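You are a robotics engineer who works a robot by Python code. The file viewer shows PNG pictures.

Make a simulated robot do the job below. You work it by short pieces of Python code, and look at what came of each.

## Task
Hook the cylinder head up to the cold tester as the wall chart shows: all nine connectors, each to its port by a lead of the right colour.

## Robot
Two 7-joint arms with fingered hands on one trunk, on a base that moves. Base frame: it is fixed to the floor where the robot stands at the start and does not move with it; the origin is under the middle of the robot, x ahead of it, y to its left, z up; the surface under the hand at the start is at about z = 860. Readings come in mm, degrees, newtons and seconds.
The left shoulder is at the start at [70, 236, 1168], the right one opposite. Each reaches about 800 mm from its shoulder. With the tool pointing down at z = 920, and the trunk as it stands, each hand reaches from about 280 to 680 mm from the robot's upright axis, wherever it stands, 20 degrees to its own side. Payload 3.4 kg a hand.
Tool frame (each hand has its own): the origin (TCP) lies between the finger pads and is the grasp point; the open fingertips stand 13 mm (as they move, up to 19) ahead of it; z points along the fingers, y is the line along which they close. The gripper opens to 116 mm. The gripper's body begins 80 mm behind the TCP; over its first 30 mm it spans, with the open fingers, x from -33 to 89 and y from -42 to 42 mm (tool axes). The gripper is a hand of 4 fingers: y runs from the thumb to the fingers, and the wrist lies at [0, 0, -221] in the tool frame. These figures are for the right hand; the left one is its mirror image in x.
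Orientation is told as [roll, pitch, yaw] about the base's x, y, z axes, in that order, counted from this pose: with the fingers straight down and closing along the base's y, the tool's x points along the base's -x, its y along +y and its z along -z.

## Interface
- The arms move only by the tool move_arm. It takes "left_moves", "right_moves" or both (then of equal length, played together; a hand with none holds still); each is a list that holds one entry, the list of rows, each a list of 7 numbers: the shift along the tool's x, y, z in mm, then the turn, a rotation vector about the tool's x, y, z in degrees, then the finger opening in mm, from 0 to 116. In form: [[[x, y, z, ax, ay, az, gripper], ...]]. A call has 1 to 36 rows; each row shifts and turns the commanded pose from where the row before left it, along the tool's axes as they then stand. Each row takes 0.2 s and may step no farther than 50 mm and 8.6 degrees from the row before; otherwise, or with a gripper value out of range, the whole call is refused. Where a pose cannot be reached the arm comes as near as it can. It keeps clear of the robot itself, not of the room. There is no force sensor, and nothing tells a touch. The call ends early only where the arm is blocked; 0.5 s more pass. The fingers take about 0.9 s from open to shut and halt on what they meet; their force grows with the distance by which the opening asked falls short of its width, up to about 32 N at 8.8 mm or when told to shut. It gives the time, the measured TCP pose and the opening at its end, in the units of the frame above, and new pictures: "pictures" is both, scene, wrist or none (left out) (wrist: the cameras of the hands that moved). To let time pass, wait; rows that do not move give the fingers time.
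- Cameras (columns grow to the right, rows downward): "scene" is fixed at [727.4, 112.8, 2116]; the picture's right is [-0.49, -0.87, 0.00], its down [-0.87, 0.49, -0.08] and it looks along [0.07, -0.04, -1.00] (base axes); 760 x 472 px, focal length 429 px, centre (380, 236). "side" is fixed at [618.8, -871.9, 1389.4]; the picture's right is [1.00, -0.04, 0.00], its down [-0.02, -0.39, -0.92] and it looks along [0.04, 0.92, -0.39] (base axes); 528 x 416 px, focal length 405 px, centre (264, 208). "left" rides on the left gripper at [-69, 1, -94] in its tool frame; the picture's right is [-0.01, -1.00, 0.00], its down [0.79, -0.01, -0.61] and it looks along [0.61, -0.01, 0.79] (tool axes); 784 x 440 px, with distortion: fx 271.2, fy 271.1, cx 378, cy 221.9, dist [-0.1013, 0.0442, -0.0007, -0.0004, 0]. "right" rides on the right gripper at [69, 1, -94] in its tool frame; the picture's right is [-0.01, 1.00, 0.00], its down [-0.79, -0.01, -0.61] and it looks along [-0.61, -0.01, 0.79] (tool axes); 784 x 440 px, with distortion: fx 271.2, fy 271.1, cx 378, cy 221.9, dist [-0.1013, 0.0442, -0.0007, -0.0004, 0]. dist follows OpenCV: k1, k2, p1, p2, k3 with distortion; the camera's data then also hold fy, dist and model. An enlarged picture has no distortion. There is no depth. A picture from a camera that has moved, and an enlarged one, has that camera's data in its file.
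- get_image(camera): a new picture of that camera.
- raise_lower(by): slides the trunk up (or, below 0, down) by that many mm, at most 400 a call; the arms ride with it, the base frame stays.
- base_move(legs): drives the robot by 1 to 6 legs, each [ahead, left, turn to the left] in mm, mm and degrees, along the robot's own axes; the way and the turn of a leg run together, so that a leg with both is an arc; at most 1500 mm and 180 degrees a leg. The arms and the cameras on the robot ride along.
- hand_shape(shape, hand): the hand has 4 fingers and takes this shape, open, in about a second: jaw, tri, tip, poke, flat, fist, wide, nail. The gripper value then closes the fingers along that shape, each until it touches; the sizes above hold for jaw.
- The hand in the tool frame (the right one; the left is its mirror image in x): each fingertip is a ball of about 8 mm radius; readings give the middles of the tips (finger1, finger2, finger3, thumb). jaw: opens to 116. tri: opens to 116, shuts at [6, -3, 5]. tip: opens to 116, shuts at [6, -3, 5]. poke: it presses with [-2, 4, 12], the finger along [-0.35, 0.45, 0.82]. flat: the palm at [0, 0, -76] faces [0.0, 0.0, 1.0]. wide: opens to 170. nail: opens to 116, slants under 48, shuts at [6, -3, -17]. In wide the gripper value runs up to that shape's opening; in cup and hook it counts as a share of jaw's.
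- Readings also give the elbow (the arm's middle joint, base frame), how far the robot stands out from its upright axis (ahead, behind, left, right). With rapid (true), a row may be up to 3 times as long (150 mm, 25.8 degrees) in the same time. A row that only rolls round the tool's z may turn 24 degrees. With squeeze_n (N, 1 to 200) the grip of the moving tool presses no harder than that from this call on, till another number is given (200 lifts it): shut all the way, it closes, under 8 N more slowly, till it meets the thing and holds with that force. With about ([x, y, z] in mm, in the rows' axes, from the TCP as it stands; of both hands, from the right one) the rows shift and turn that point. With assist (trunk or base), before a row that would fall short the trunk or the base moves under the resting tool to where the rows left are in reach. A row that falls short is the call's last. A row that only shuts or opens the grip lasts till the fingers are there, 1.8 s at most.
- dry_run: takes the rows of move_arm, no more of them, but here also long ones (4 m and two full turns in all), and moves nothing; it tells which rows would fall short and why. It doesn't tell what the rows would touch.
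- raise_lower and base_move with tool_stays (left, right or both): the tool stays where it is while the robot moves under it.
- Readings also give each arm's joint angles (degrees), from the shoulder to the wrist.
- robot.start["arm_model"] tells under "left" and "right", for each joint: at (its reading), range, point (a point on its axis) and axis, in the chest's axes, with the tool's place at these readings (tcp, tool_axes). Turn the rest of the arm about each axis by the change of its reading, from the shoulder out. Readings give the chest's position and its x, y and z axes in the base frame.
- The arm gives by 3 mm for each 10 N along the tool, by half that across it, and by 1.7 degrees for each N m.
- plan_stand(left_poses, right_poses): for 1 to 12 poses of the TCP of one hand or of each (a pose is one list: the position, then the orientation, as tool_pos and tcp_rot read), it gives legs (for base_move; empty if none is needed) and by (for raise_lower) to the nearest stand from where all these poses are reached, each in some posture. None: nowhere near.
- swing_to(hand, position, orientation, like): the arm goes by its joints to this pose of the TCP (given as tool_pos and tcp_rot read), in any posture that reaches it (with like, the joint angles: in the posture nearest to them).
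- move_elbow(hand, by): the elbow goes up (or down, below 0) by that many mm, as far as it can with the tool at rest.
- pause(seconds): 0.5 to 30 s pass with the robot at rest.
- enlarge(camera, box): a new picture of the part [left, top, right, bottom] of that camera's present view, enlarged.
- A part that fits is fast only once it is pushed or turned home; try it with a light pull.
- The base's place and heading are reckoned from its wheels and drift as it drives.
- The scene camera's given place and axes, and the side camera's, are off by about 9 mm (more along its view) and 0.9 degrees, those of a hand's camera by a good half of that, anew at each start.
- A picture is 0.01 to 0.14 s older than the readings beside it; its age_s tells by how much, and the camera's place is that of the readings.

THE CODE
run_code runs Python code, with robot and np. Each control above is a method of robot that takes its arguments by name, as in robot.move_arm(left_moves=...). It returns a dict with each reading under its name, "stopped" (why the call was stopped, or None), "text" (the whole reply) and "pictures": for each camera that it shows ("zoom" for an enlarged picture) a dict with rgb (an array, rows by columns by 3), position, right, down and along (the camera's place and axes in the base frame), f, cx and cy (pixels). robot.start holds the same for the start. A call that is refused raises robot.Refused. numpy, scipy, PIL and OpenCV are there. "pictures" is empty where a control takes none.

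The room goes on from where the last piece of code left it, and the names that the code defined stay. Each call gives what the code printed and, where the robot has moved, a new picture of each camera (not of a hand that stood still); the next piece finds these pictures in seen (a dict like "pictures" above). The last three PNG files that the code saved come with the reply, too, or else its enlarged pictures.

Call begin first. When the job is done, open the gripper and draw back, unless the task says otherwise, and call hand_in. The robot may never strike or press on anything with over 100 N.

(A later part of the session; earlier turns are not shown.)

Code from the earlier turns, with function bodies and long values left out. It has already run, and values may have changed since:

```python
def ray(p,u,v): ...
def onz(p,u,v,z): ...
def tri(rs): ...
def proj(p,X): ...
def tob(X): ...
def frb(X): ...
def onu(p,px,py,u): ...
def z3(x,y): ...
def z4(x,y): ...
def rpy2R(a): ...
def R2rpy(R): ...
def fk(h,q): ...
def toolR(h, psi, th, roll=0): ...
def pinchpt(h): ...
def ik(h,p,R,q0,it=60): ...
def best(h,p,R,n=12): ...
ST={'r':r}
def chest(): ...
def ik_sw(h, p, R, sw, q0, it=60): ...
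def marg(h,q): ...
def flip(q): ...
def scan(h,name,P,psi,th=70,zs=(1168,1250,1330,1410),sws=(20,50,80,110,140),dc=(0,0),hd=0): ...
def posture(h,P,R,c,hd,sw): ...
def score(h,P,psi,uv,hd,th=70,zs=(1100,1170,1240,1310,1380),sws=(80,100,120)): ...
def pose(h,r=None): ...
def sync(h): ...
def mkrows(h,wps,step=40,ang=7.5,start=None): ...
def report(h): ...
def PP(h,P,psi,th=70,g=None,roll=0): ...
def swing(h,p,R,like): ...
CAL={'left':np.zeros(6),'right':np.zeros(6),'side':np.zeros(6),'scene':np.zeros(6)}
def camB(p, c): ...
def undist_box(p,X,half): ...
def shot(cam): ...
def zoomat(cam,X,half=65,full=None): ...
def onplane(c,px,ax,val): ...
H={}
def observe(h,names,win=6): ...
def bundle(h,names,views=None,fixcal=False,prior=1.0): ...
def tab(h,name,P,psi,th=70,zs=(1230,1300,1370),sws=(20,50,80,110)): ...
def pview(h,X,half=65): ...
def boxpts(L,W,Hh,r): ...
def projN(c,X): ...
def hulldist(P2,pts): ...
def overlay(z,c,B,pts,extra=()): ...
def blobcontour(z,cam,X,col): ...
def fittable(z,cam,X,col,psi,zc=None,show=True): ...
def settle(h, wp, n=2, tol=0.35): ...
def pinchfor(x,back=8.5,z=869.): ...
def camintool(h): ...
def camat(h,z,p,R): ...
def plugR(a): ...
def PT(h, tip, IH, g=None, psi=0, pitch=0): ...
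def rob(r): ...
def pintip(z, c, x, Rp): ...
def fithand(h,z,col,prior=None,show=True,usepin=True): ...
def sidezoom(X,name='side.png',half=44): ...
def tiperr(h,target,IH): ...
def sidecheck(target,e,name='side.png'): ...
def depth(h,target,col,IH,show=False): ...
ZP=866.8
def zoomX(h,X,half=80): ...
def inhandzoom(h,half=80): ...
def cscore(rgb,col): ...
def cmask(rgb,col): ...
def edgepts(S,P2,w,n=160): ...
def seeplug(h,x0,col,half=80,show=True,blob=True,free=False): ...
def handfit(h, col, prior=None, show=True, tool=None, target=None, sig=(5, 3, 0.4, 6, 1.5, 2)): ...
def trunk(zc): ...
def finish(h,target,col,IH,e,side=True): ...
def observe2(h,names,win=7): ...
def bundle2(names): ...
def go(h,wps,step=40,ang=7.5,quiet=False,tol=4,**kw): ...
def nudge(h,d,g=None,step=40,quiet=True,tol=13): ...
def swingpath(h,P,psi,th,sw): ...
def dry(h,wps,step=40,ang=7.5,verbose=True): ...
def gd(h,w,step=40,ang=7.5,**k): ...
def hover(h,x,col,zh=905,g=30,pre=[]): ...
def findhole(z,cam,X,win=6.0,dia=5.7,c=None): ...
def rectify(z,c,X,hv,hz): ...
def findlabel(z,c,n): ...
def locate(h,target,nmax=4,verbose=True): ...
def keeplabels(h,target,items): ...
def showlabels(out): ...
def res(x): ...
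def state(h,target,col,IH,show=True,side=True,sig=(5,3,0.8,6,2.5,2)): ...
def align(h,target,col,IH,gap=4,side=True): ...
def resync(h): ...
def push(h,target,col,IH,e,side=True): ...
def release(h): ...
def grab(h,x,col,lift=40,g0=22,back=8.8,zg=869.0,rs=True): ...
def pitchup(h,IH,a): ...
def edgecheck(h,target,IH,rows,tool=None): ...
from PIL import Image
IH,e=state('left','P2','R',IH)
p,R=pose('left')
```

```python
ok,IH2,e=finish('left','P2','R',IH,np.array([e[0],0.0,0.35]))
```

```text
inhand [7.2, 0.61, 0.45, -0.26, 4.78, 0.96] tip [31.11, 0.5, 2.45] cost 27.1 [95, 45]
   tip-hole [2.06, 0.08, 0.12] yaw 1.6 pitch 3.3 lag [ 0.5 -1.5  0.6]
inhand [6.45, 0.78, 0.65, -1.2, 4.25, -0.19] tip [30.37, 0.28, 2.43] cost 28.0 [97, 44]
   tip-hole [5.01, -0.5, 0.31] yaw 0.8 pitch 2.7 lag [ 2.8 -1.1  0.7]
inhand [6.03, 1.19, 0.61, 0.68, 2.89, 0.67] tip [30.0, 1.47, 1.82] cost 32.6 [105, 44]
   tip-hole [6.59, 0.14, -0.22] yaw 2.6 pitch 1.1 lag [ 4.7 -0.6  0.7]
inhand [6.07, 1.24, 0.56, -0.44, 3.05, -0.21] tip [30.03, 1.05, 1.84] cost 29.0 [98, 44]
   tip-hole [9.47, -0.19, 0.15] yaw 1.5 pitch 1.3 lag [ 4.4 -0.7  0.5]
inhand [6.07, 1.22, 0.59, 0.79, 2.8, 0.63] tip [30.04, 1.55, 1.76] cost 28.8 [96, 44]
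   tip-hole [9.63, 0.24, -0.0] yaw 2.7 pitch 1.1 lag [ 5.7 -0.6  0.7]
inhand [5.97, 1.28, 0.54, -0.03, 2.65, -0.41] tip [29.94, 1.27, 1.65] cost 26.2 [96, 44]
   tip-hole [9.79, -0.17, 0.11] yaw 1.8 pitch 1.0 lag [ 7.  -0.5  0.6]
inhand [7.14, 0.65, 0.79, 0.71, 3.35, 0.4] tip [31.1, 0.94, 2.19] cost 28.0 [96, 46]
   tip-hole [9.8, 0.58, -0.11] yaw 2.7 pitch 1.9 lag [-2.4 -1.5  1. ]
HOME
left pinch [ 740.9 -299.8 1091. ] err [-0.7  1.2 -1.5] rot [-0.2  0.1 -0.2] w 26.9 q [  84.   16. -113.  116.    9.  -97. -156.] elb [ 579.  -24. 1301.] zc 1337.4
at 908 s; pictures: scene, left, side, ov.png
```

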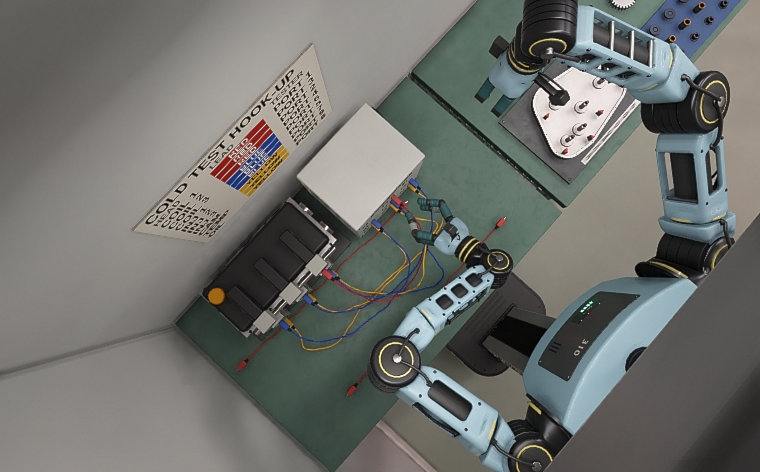

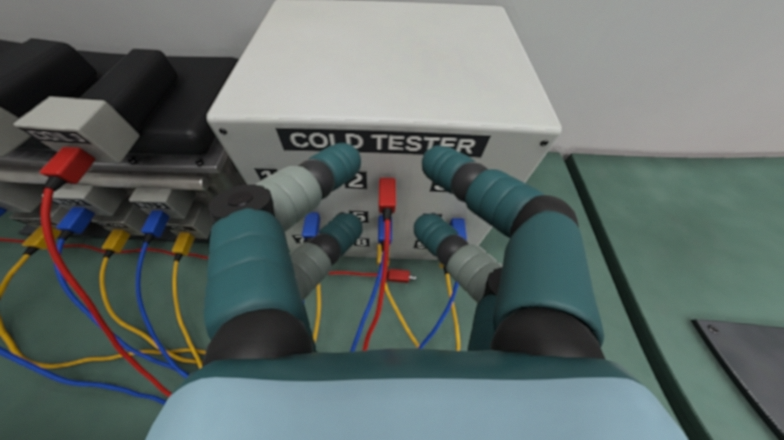

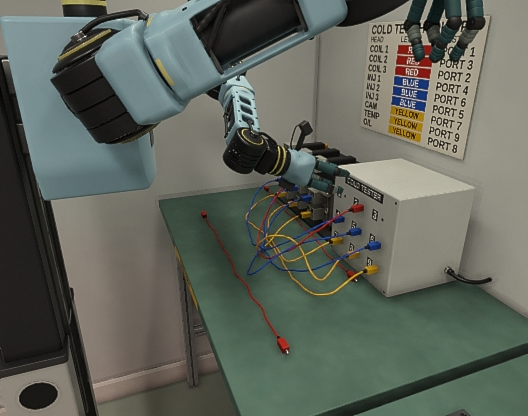

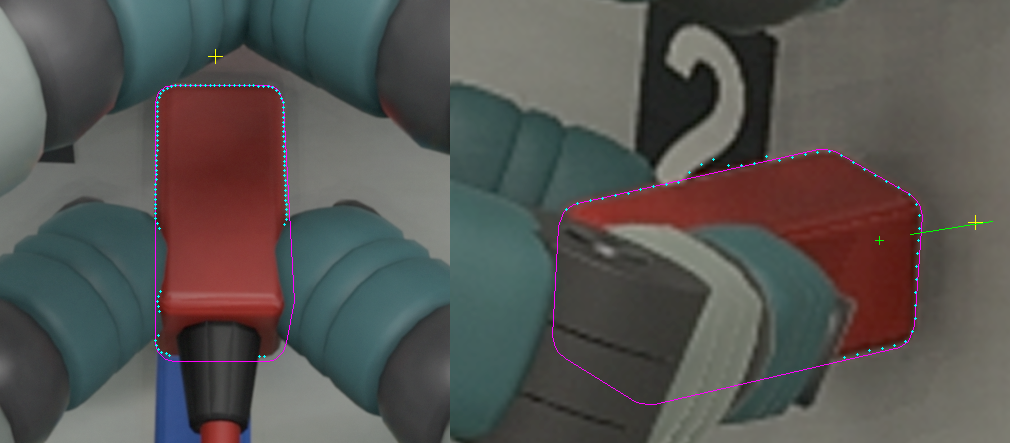

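```python
trunk(1385)
gd('left',[PP('left',(725,-150,1160),0,72,30),PP('left',(700,60,1140),20,70,30),PP('left',(650,170,1060),55,70,30)],step=35)
z=robot.enlarge(camera='scene',box=[220,170,520,420])['pictures']['zoom'];Image.fromarray(z['rgb']).save('a.png')
z=robot.enlarge(camera='side',box=[180,130,400,370])['pictures']['zoom'];Image.fromarray(z['rgb']).save('b.png')
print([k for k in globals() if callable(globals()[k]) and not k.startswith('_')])
print(CAL)
```

```text
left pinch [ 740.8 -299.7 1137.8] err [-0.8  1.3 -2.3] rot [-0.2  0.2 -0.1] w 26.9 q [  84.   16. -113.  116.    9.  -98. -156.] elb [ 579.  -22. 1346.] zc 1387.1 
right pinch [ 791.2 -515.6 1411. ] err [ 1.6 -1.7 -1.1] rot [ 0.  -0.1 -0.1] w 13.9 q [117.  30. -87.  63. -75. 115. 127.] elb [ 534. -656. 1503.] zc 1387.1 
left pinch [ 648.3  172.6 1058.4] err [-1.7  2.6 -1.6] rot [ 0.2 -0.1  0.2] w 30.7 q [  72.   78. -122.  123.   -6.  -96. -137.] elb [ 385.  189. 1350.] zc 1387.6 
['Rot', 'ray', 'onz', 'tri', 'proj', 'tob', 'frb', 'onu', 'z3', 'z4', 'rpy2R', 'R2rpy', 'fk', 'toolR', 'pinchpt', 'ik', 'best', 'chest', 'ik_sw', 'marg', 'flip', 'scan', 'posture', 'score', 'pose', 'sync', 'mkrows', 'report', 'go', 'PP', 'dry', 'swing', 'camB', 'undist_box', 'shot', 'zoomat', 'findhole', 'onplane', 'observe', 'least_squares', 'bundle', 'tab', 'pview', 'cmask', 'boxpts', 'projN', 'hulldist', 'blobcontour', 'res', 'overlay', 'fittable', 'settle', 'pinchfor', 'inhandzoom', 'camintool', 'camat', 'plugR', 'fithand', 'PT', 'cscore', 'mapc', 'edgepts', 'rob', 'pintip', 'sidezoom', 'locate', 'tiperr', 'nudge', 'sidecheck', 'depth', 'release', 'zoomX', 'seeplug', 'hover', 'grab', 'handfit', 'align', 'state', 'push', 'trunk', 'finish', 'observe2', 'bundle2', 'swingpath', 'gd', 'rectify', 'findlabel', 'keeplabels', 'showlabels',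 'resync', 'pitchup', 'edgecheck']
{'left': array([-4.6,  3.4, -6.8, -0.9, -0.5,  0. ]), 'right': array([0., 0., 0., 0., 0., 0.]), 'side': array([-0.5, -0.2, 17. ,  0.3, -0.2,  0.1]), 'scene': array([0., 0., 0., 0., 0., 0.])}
at 913 s; pictures: scene, right, left, side, a.png, b.png
```

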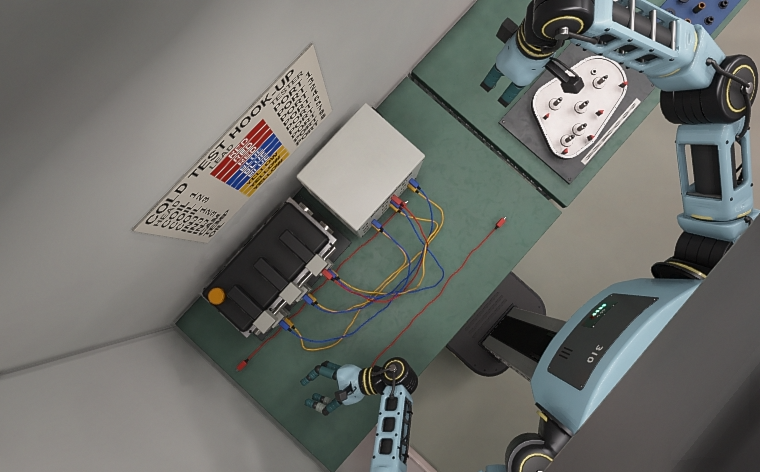

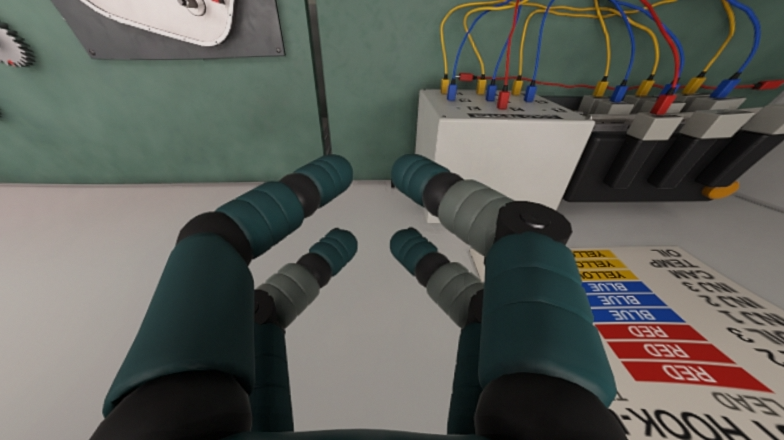

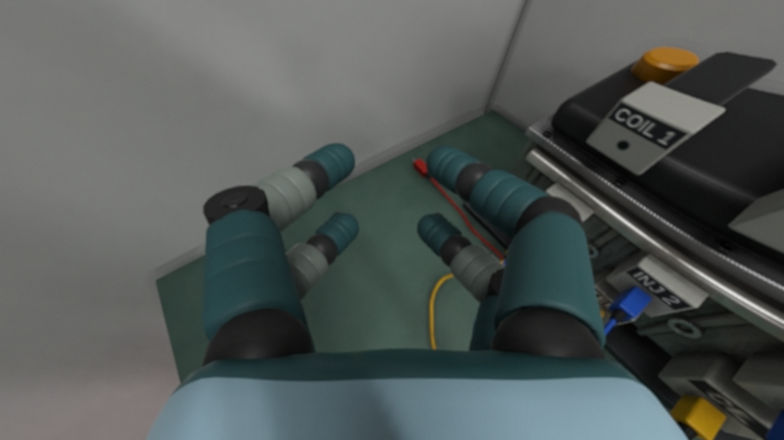

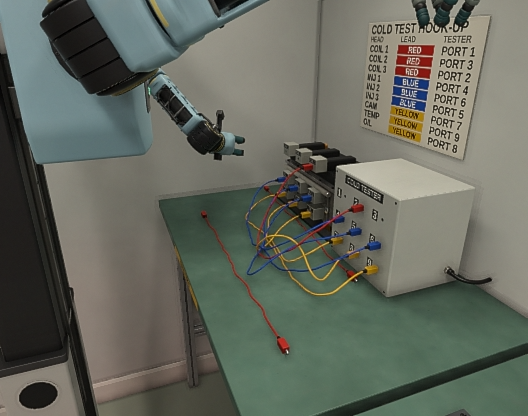

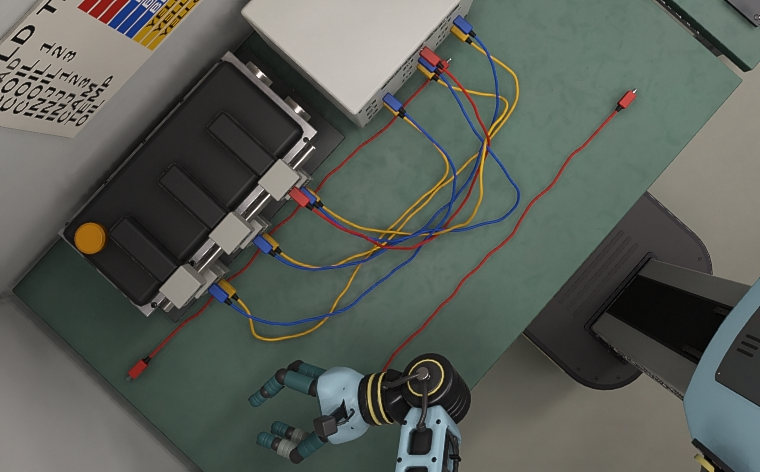

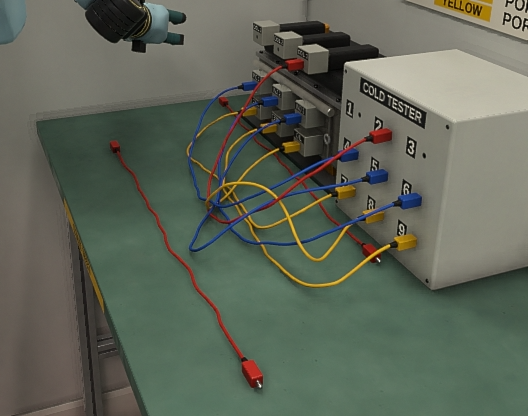

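```python
x0=np.array([548,168,ZP,90.])
w=[PP('left',(590,170,990),78,70,30),PP('left',pinchfor(x0,z=915),90,70,30),PP('left',pinchfor(x0,z=869),90,70,30)]
if dry('left',w):
    xp=hover('left',x0,'R',zh=915,pre=w[:1])
```

```text
every row is in reach 9
left pinch [546.4 160.8 912.8] err [-1.6  1.3 -2.2] rot [-0.1 -0.   0.1] w 30.7 q [  49.   50. -113.   91.   26. -109. -106.] elb [ 453.  116. 1247.] zc 1387.1 
plug [549.46, 163.81, 866.85, 89.81, 0.01, 0.48] inliers 143
at 915 s; pictures: scene, left, side, ov.png
```

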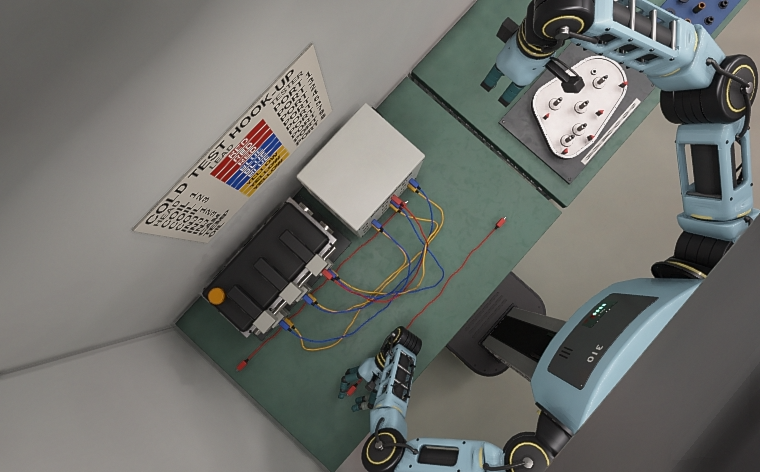

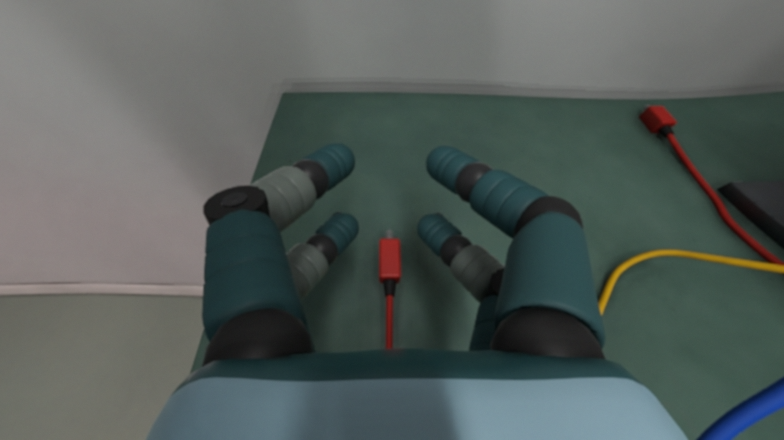

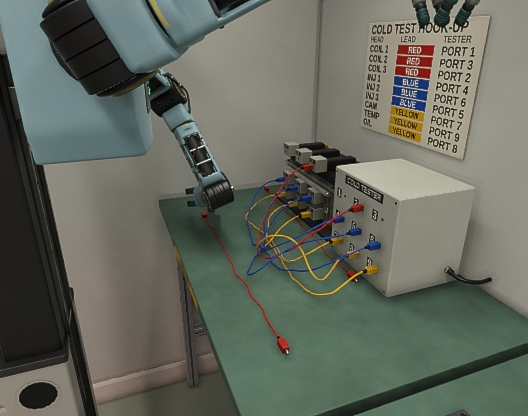

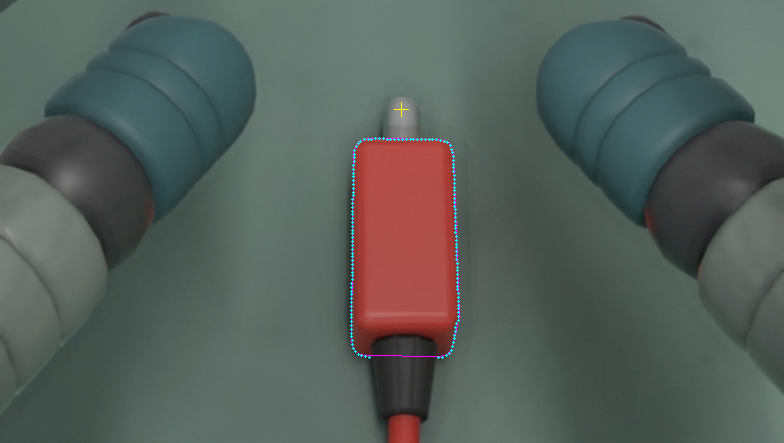

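```python
IH=grab('left',xp,'R',40,back=9.2)
```

```text
resync [-0.7  1.2 -1.3] [0.7 0.3 0.2] [-0.1  0.1  0.2]
plug [548.69, 164.81, 866.84, 89.37, 0.01, -0.05] inliers 144
plug [549.15, 165.02, 866.83, 89.38, -0.01, -0.08] inliers 136
left pinch [548.9 155.6 870.1] err [-0.2 -0.2  1.1] rot [-0.1  0.1  0.3] w 22.8 q [  44.   42. -113.   79.   26. -103. -105.] elb [ 457.   92. 1221.] zc 1388.3 
[[-18.9, 3.0, -0.1], [18.6, 12.6, 4.2], [18.9, -11.7, 4.1], [-19.1, -7.5, 1.2]] 11.0
inhand [8.57, 1.14, -2.13, -0.07, 0.64, -0.41] tip [32.57, 1.12, -1.86] cost 9.1 [110]
at 930 s; pictures: scene, left, side, ov.png
```

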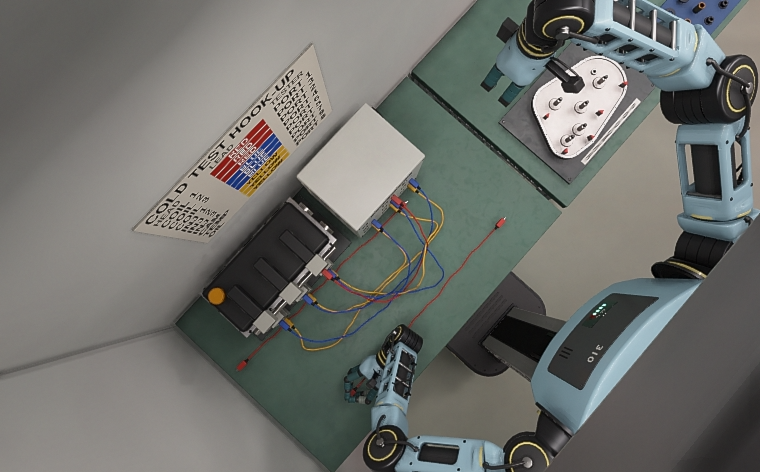

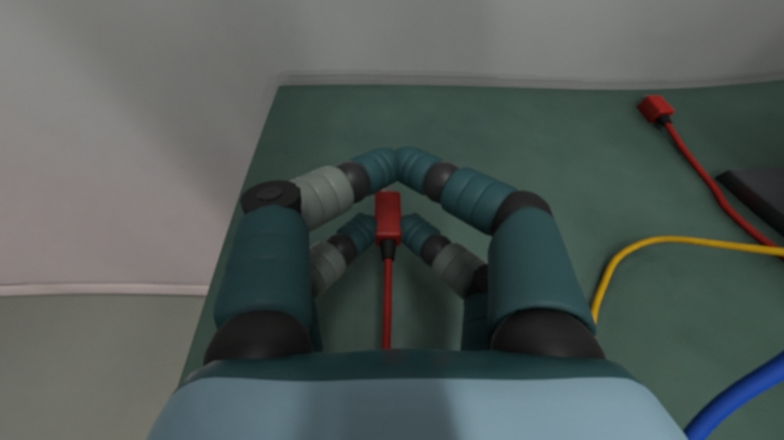

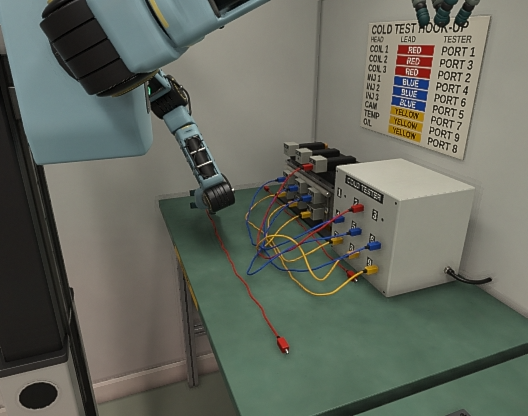

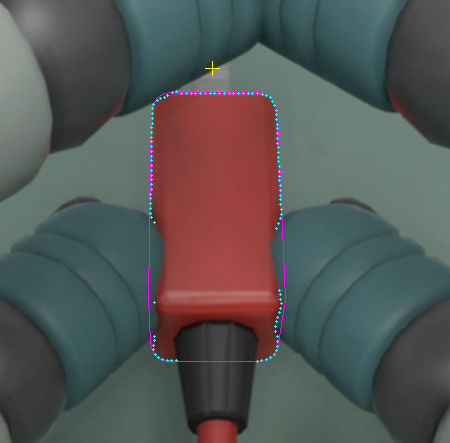

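```python
gd('left',[PP('left',(585,150,990),72,70),PP('left',(660,90,1070),30,70),PP('left',(730,50,1070),4,70),PT('left',H['C2']+[-35,0,5],IH)],step=25,ang=6)
IH,e=align('left','C2','R',IH)
```

```text
left pinch [ 753.1   44.6 1063.1] err [-1.1  0.5 -0.7] rot [-0.1 -0.1  0. ] w 11.0 q [  76.   82. -122.  119.  -38.  -44. -146.] elb [ 366.  196. 1356.] zc 1384.6 
inhand [7.92, 1.32, -0.72, -0.44, 2.05, -0.75] tip [31.9, 1.13, 0.14] cost 18.9 [105, 40]
   tip-hole [-35.2, 0.08, 5.85] yaw -0.3 pitch 1.5 lag [-0.4 -0.1  1.2]
inhand [7.95, 1.3, -0.87, 0.7, 4.69, 0.68] tip [31.87, 1.59, 1.09] cost 19.6 [99, 39]
   tip-hole [-11.43, 0.11, 1.17] yaw 1.3 pitch 2.7 lag [0.  0.3 1. ]
inhand [7.83, 1.29, -0.77, 0.81, 4.41, 0.61] tip [31.76, 1.63, 1.08] cost 22.7 [98, 38]
   tip-hole [-3.56, 0.57, 0.49] yaw 1.4 pitch 2.4 lag [-0.5 -0.2  0.6]
left pinch [ 786.4   45.1 1058. ] err [0.5 1.4 0.4] rot [-0.1 -0.1  0.3] w 11.0 q [  77.   77. -120.  113.  -31.  -41. -148.] elb [ 391.  188. 1352.] zc 1384.6
at 947 s; pictures: scene, left, side, ov.png
```

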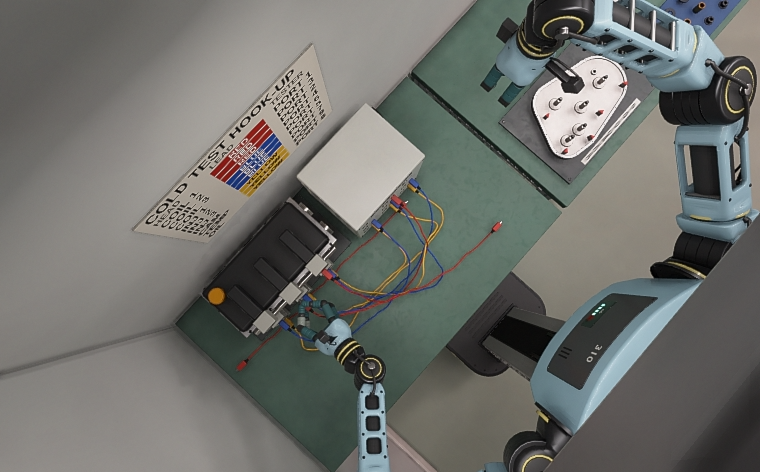

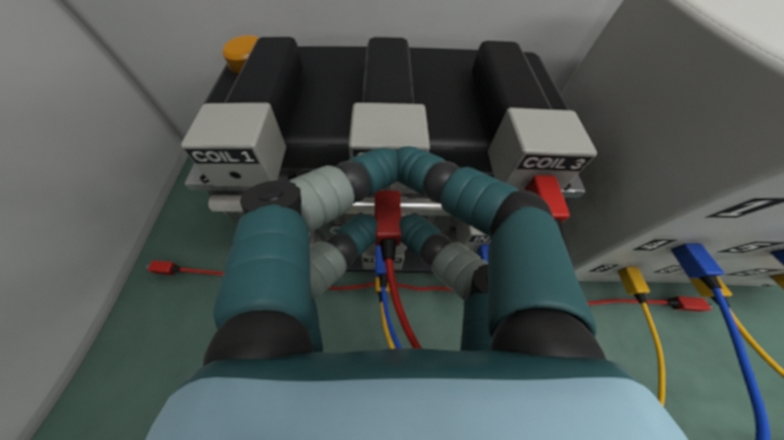

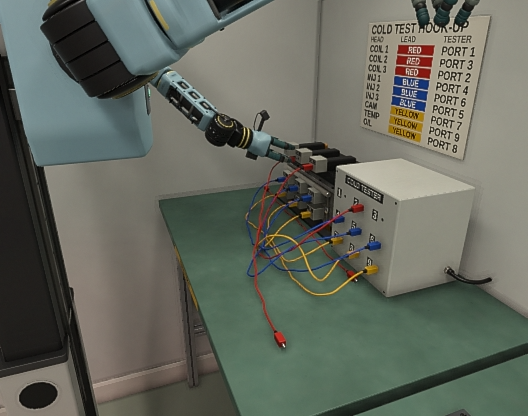

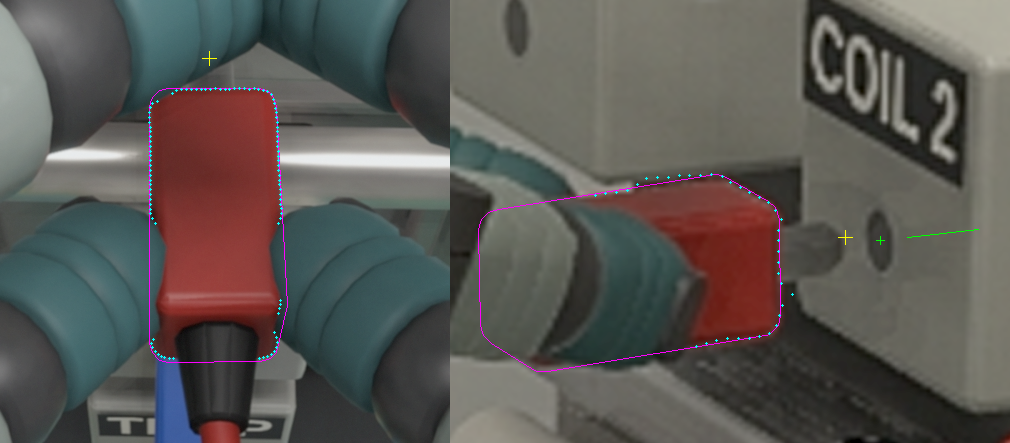

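```python
edgecheck('left','C2',IH,[20])
ok,IH2,e=finish('left','C2','R',IH,np.array([e[0],0.4,-0.1]))
```

```text
row 20 edges [20.54, -21.65] centre -0.55 tip rel. centre 1.17
inhand [7.59, 1.4, -0.51, -0.3, 2.45, 1.37] tip [31.56, 1.27, 0.52] cost 22.9 [100, 38]
   tip-hole [2.07, -0.22, 0.23] yaw 0.3 pitch 0.4 lag [ 0.7 -0.   0.4]
inhand [7.13, 1.35, -0.37, 0.16, 1.82, 1.07] tip [31.12, 1.42, 0.39] cost 23.7 [106, 38]
   tip-hole [4.84, -0.07, -0.16] yaw 0.7 pitch -0.4 lag [ 3.4 -0.1  0.9]
inhand [7.38, 1.23, -0.62, 0.58, 0.2, 0.4] tip [31.38, 1.47, -0.54] cost 22.6 [105, 39]
   tip-hole [9.41, 0.01, -0.64] yaw 1.2 pitch -2.1 lag [ 3.  -0.1  0.6]
inhand [6.97, 1.21, -0.44, 0.06, 0.16, 0.17] tip [30.97, 1.23, -0.38] cost 19.4 [105, 36]
   tip-hole [10.06, -0.13, -0.45] yaw 0.7 pitch -2.0 lag [ 4.5 -0.2  0.8]
inhand [7.94, 1.34, -0.15, 0.23, 0.83, 0.88] tip [31.94, 1.44, 0.2] cost 22.7 [99, 40]
   tip-hole [10.0, 0.03, -0.68] yaw 0.8 pitch -1.2 lag [-2.  -0.1  1.2]
HOME
left pinch [ 742.    44.5 1117.3] err [-0.1  1.1 -0.7] rot [-0.2  0.   0.1] w 25.6 q [  81.   92. -116.  129.  -22.  -40. -163.] elb [ 326.  197. 1370.] zc 1385.7
at 977 s; pictures: scene, left, side, m.png, ov.png
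```

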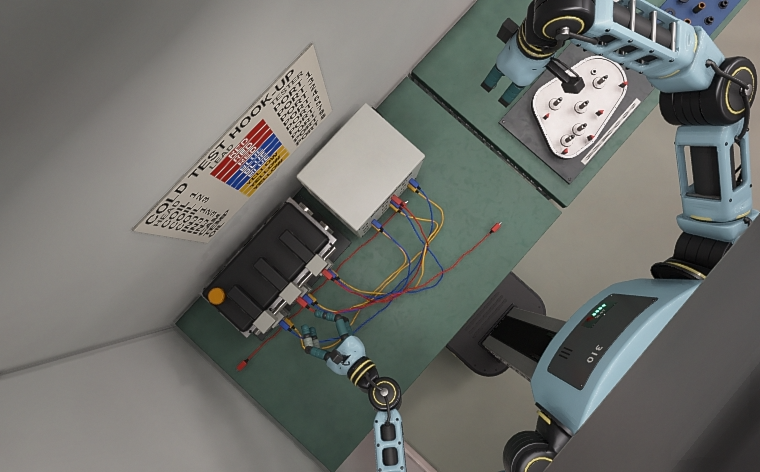

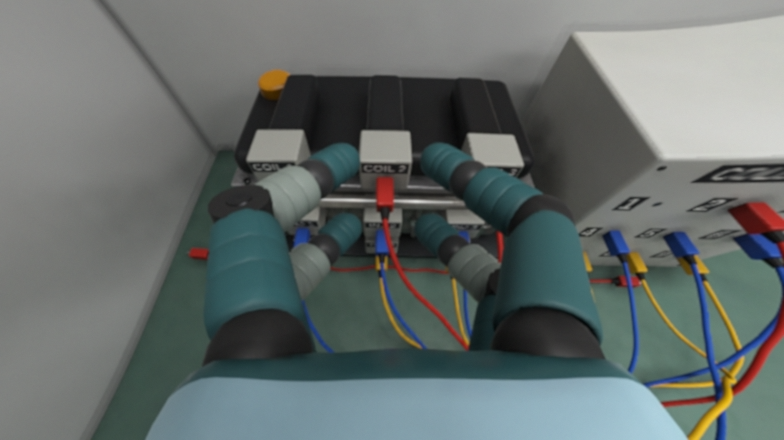

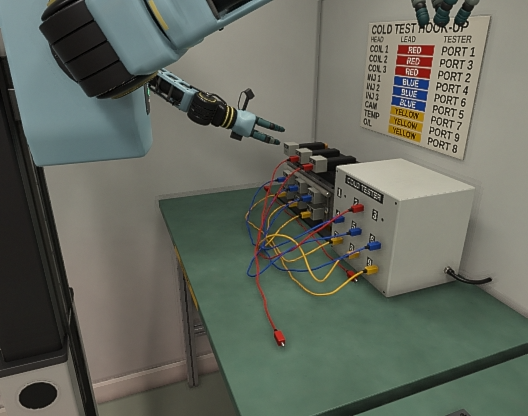

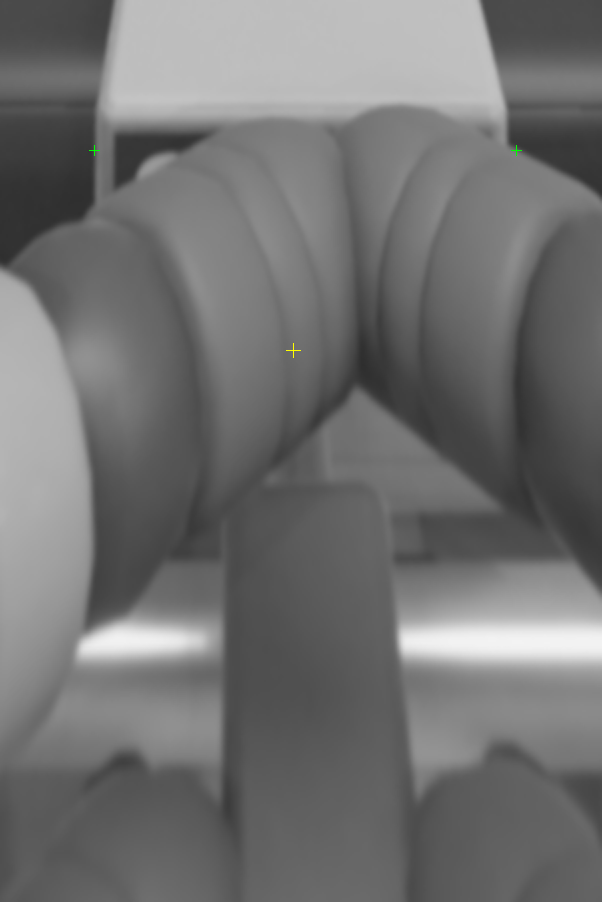

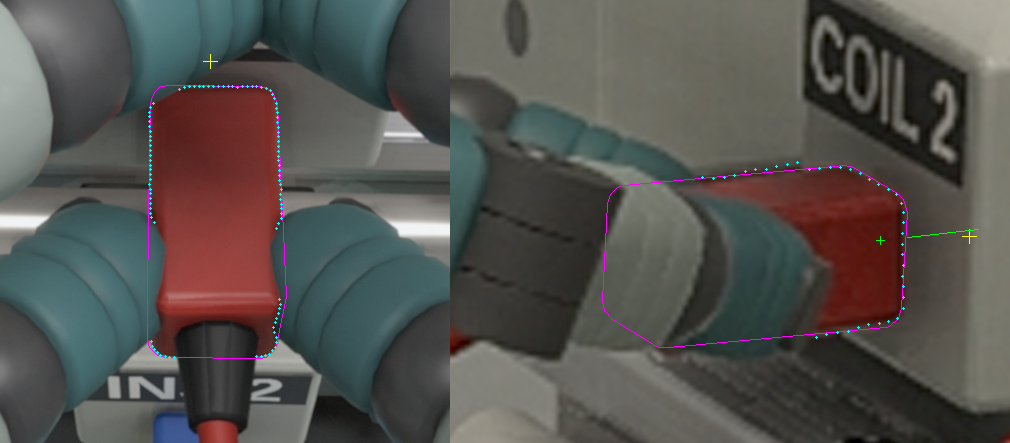

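```python
gd('left',[PP('left',(745,-40,1145),0,72,30),PP('left',(745,-120,1150),-3,72,30),PP('left',(700,-260,1170),-25,80,30)],step=35)
trunk(1290)
xp=hover('left',[549,-454,ZP,-96],'R',zh=915,pre=[PP('left',(640,-330,1050),-50,85,30),PP('left',(575,-415,975),-88,85,30)])
```

```text
left pinch [ 699.1 -258.8 1169.7] err [-0.9  1.2 -0.3] rot [0.  0.1 0.2] w 29.6 q [  78.   50. -117.  138.  -29.  -68. -166.] elb [ 498.  123. 1333.] zc 1387.0 
left pinch [ 699.1 -260.5 1074.8] err [-0.8 -0.5  1.8] rot [-0.   0.1  0. ] w 29.6 q [  78.   50. -117.  138.  -30.  -68. -165.] elb [ 501.  117. 1238.] zc 1292.9 
right pinch [ 790.  -515.3 1314.5] err [ 0.3 -1.5 -0.6] rot [-0.1 -0.1 -0.1] w 13.9 q [117.  30. -87.  64. -75. 115. 127.] elb [ 534. -656. 1410.] zc 1292.9 
left pinch [ 549.6 -445.5  915.5] err [-0.2  0.   0.5] rot [-0.   0.  -0.1] w 29.9 q [  78.   17. -131.  100. -112.  -20.  -92.] elb [ 569.  -12. 1216.] zc 1291.5 
plug [550.35, -460.42, 866.78, -93.81, -0.01, -0.01] inliers 143
at 985 s; pictures: scene, right, left, side, ov.png
```

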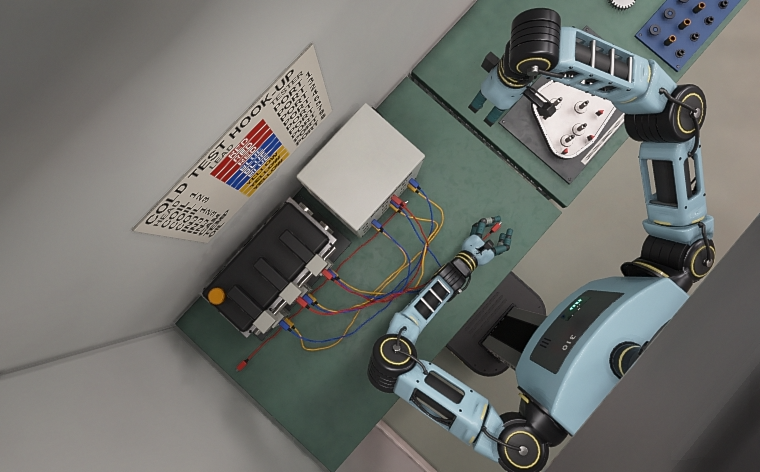

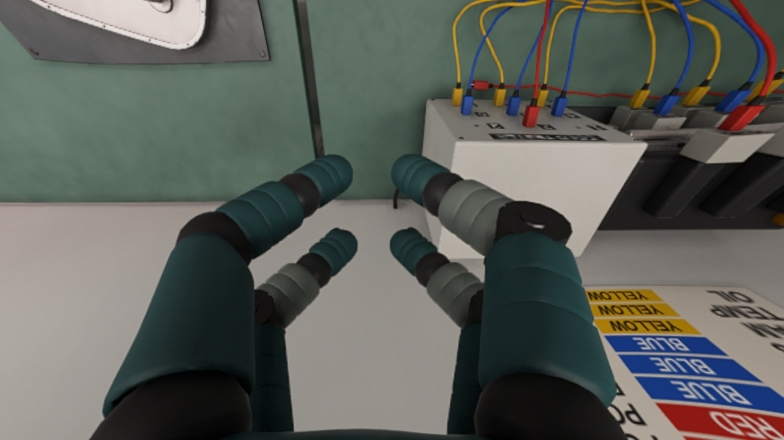

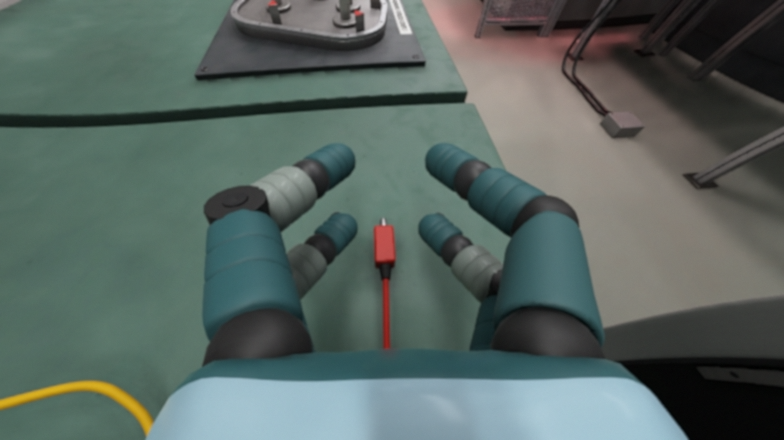

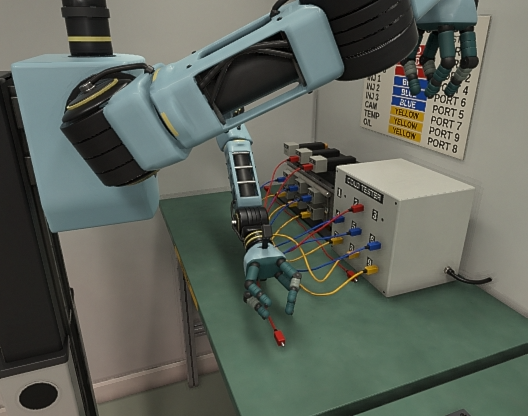

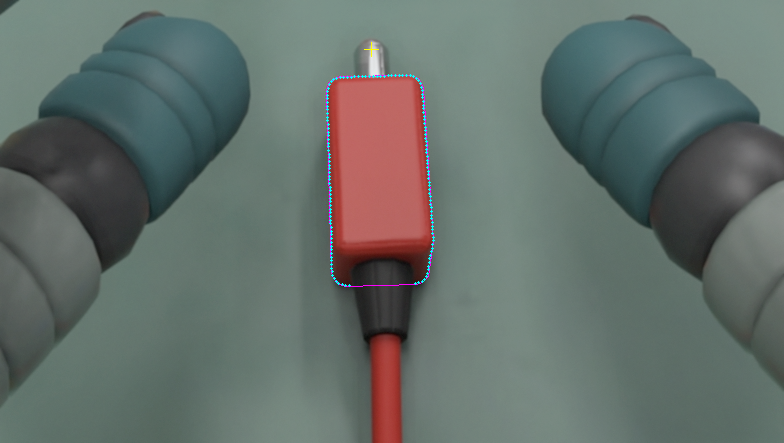

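```python
ST['r']=robot.move_elbow(hand='left',by=30);report('left')
IH=grab('left',xp,'R',30,back=9.2)
```

```text
left pinch [ 550.4 -445.3  915. ] err [0.5 0.2 0. ] rot [ 0.2 -0.   0.2] w 29.9 q [  85.   11. -139.  101.  -99.  -28.  -98.] elb [ 583.  -41. 1241.] zc 1287.8 
resync [-0.3  1.1  0.4] [0.6 0.5 0.7] [ 0.1  0.1 -0.2]
plug [550.12, -460.84, 866.8, -93.51, 0.02, 0.14] inliers 144
plug [550.28, -460.08, 866.74, -93.62, -0.03, 0.07] inliers 140
left pinch [ 550.8 -450.4  867.8] err [-0.   0.5 -1.2] rot [0.1 0.2 0.2] w 21.7 q [  70.   13. -132.   91. -111.  -23.  -95.] elb [ 560.  -30. 1181.] zc 1292.3 
[[-18.5, 3.0, 1.7], [19.2, 12.2, 3.7], [19.6, -11.8, 3.7], [-18.7, -7.1, 1.2]] 10.3
inhand [9.23, 1.22, -2.07, -0.98, 0.61, -0.05] tip [33.23, 0.81, -1.82] cost 9.1 [107]
at 997 s; pictures: scene, left, side, ov.png
```

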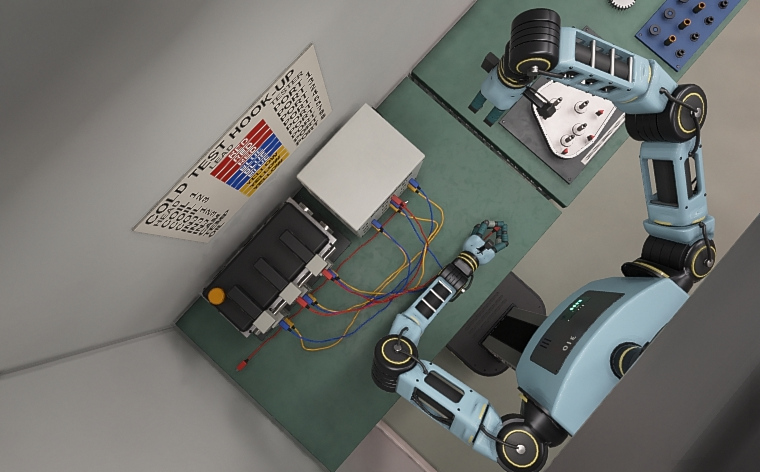

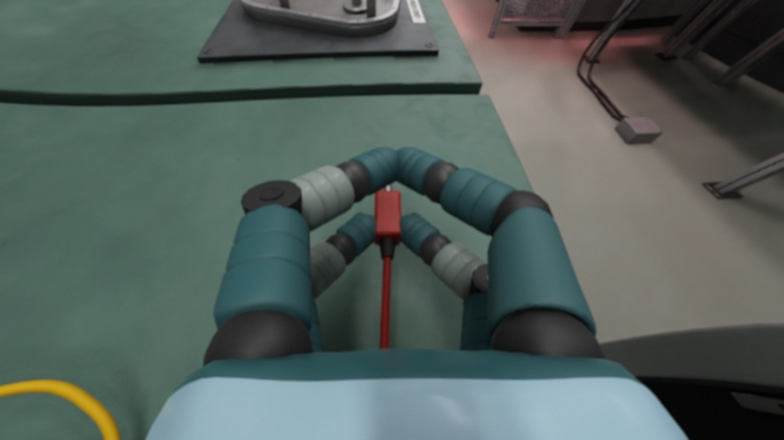

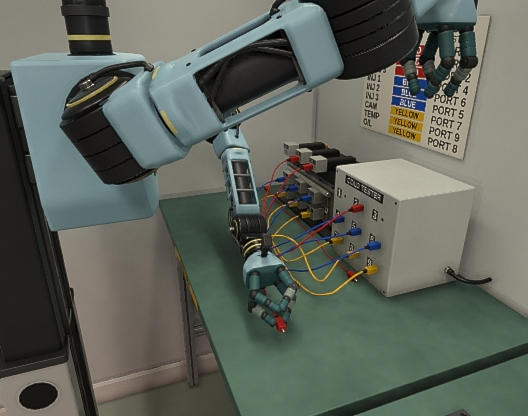

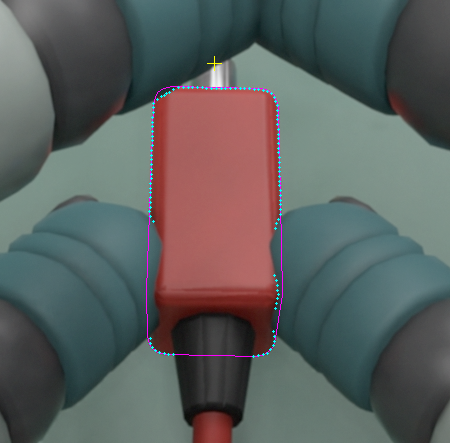

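```python
gd('left',[PP('left',(585,-410,955),-86,88),PP('left',(625,-390,1005),-58,88)],step=25,ang=6)
trunk(1340)
IH=handfit('left','R',IH['x'])
dry('left',[PP('left',(680,-378,1060),-30,88),PP('left',(725,-372,1055),-8,85),PT('left',H['P3']+[-35,0,6],IH),PT('left',H['P3']+[18,0,0],IH)],step=25,ang=6)
```

```text
left pinch [ 625.  -389.7 1003.8] err [ 0.   0.3 -1.2] rot [ 0.1  0.1 -0.2] w 10.4 q [  56.   39. -111.  118.  -70.  -39. -149.] elb [ 498.   78. 1158.] zc 1292.0 
left pinch [ 624.2 -390.1 1051.2] err [-0.8 -0.1 -1.8] rot [-0.   0.1  0. ] w 10.4 q [  57.   39. -112.  119.  -69.  -39. -149.] elb [ 495.   82. 1204.] zc 1335.8 
right pinch [ 790.6 -514.3 1361.5] err [ 1.  -0.4 -1.6] rot [-0.1 -0.1 -0.1] w 13.9 q [117.  30. -87.  63. -75. 115. 127.] elb [ 537. -655. 1451.] zc 1335.8 
inhand [9.42, 1.26, -2.0, -0.6, 0.76, -0.06] tip [33.42, 1.01, -1.68] cost 12.5 [105]
every row is in reach 15
at 1004 s; pictures: scene, right, left, side, ov.png
```

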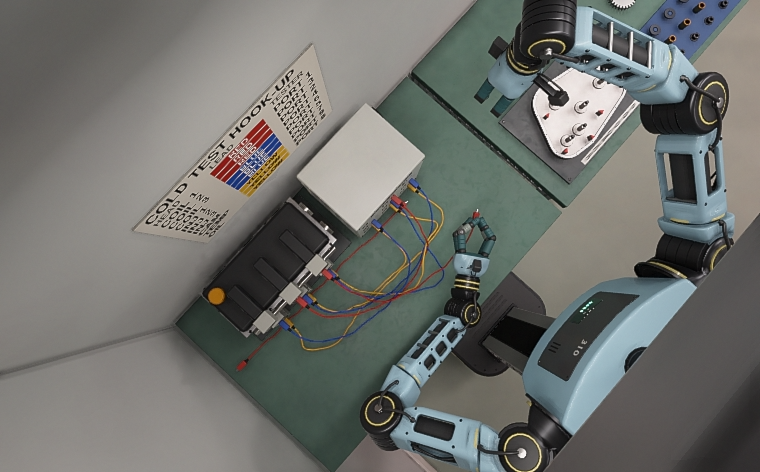

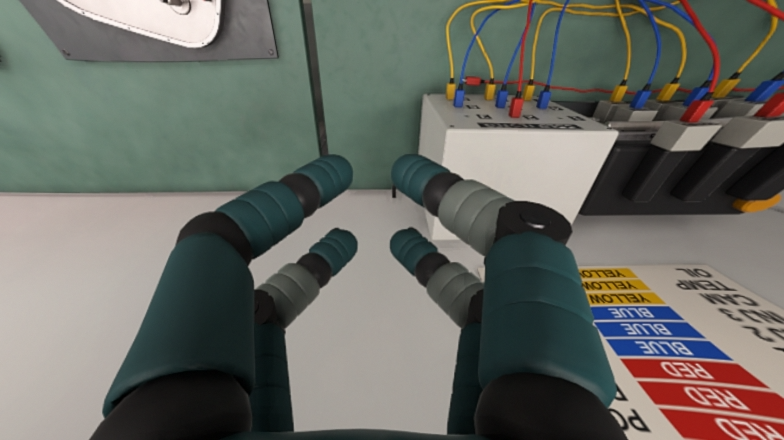

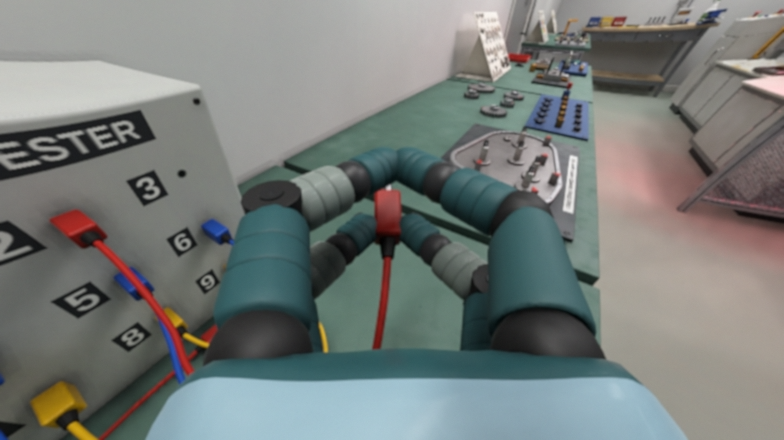

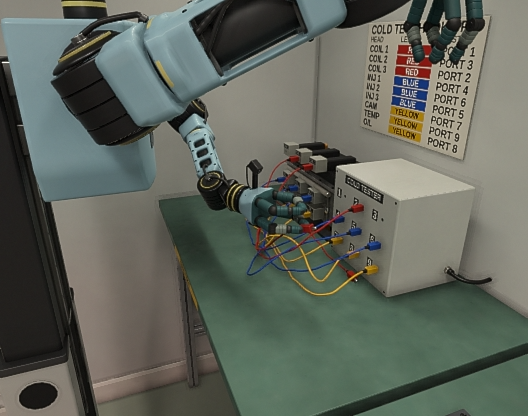

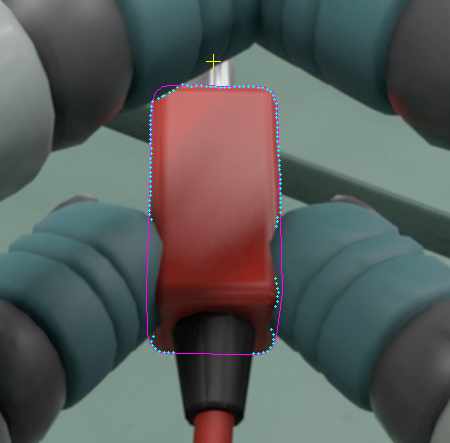

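```python
gd('left',[PP('left',(680,-378,1060),-30,88),PP('left',(725,-372,1055),-8,85),PT('left',H['P3']+[-35,0,6],IH)],step=25,ang=6)
IH,e=align('left','P3','R',IH)
p,R=pose('left');print([(p+R@np.array(f)).round(1) for f in ST['r']['left_fingertips']], p+R@IH['tip'])
sidecheck('P3',e)
```

```text
left pinch [ 750.8 -373.3 1041.6] err [-1.9  0.1  0.7] rot [-0.  -0.2  0. ] w 10.4 q [  62.    5. -102.   96.   -8.  -93. -168.] elb [ 552.  -77. 1203.] zc 1340.6 
inhand [8.27, 1.46, -0.16, 0.07, 0.74, 1.19] tip [32.27, 1.49, 0.15] cost 21.9 [91, 49]
   tip-hole [-36.09, 2.06, 7.29] yaw 0.6 pitch 0.2 lag [ 0.  -1.7  0.7]
inhand [8.1, 1.49, 0.02, -0.12, 1.27, 1.33] tip [32.09, 1.44, 0.56] cost 22.9 [87, 49]
   tip-hole [-10.95, -0.08, 0.12] yaw -0.1 pitch 0.6 lag [-0.2 -1.7  1. ]
inhand [8.19, 1.42, -0.13, 0.23, 1.37, 1.07] tip [32.18, 1.52, 0.44] cost 21.7 [89, 49]
   tip-hole [-4.37, 0.09, 0.08] yaw 0.2 pitch 0.7 lag [ 0.3 -1.7  0.9]
left pinch [ 783.9 -375.1 1033.6] err [-0.8  0.1 -0.1] rot [ 0.  -0.   0.1] w 10.4 q [  69.    3. -108.   89.   -1.  -87. -162.] elb [ 566.  -87. 1235.] zc 1338.3 
[array([ 794.1, -372.1, 1069.8]), array([ 782.6, -362.9, 1033.8]), array([ 782.5, -386.9, 1033.5]), array([ 793.7, -382.2, 1070.2])] [ 816.1 -373.6 1033.6]
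at 1020 s; pictures: scene, left, side, ov.png, side.png
```

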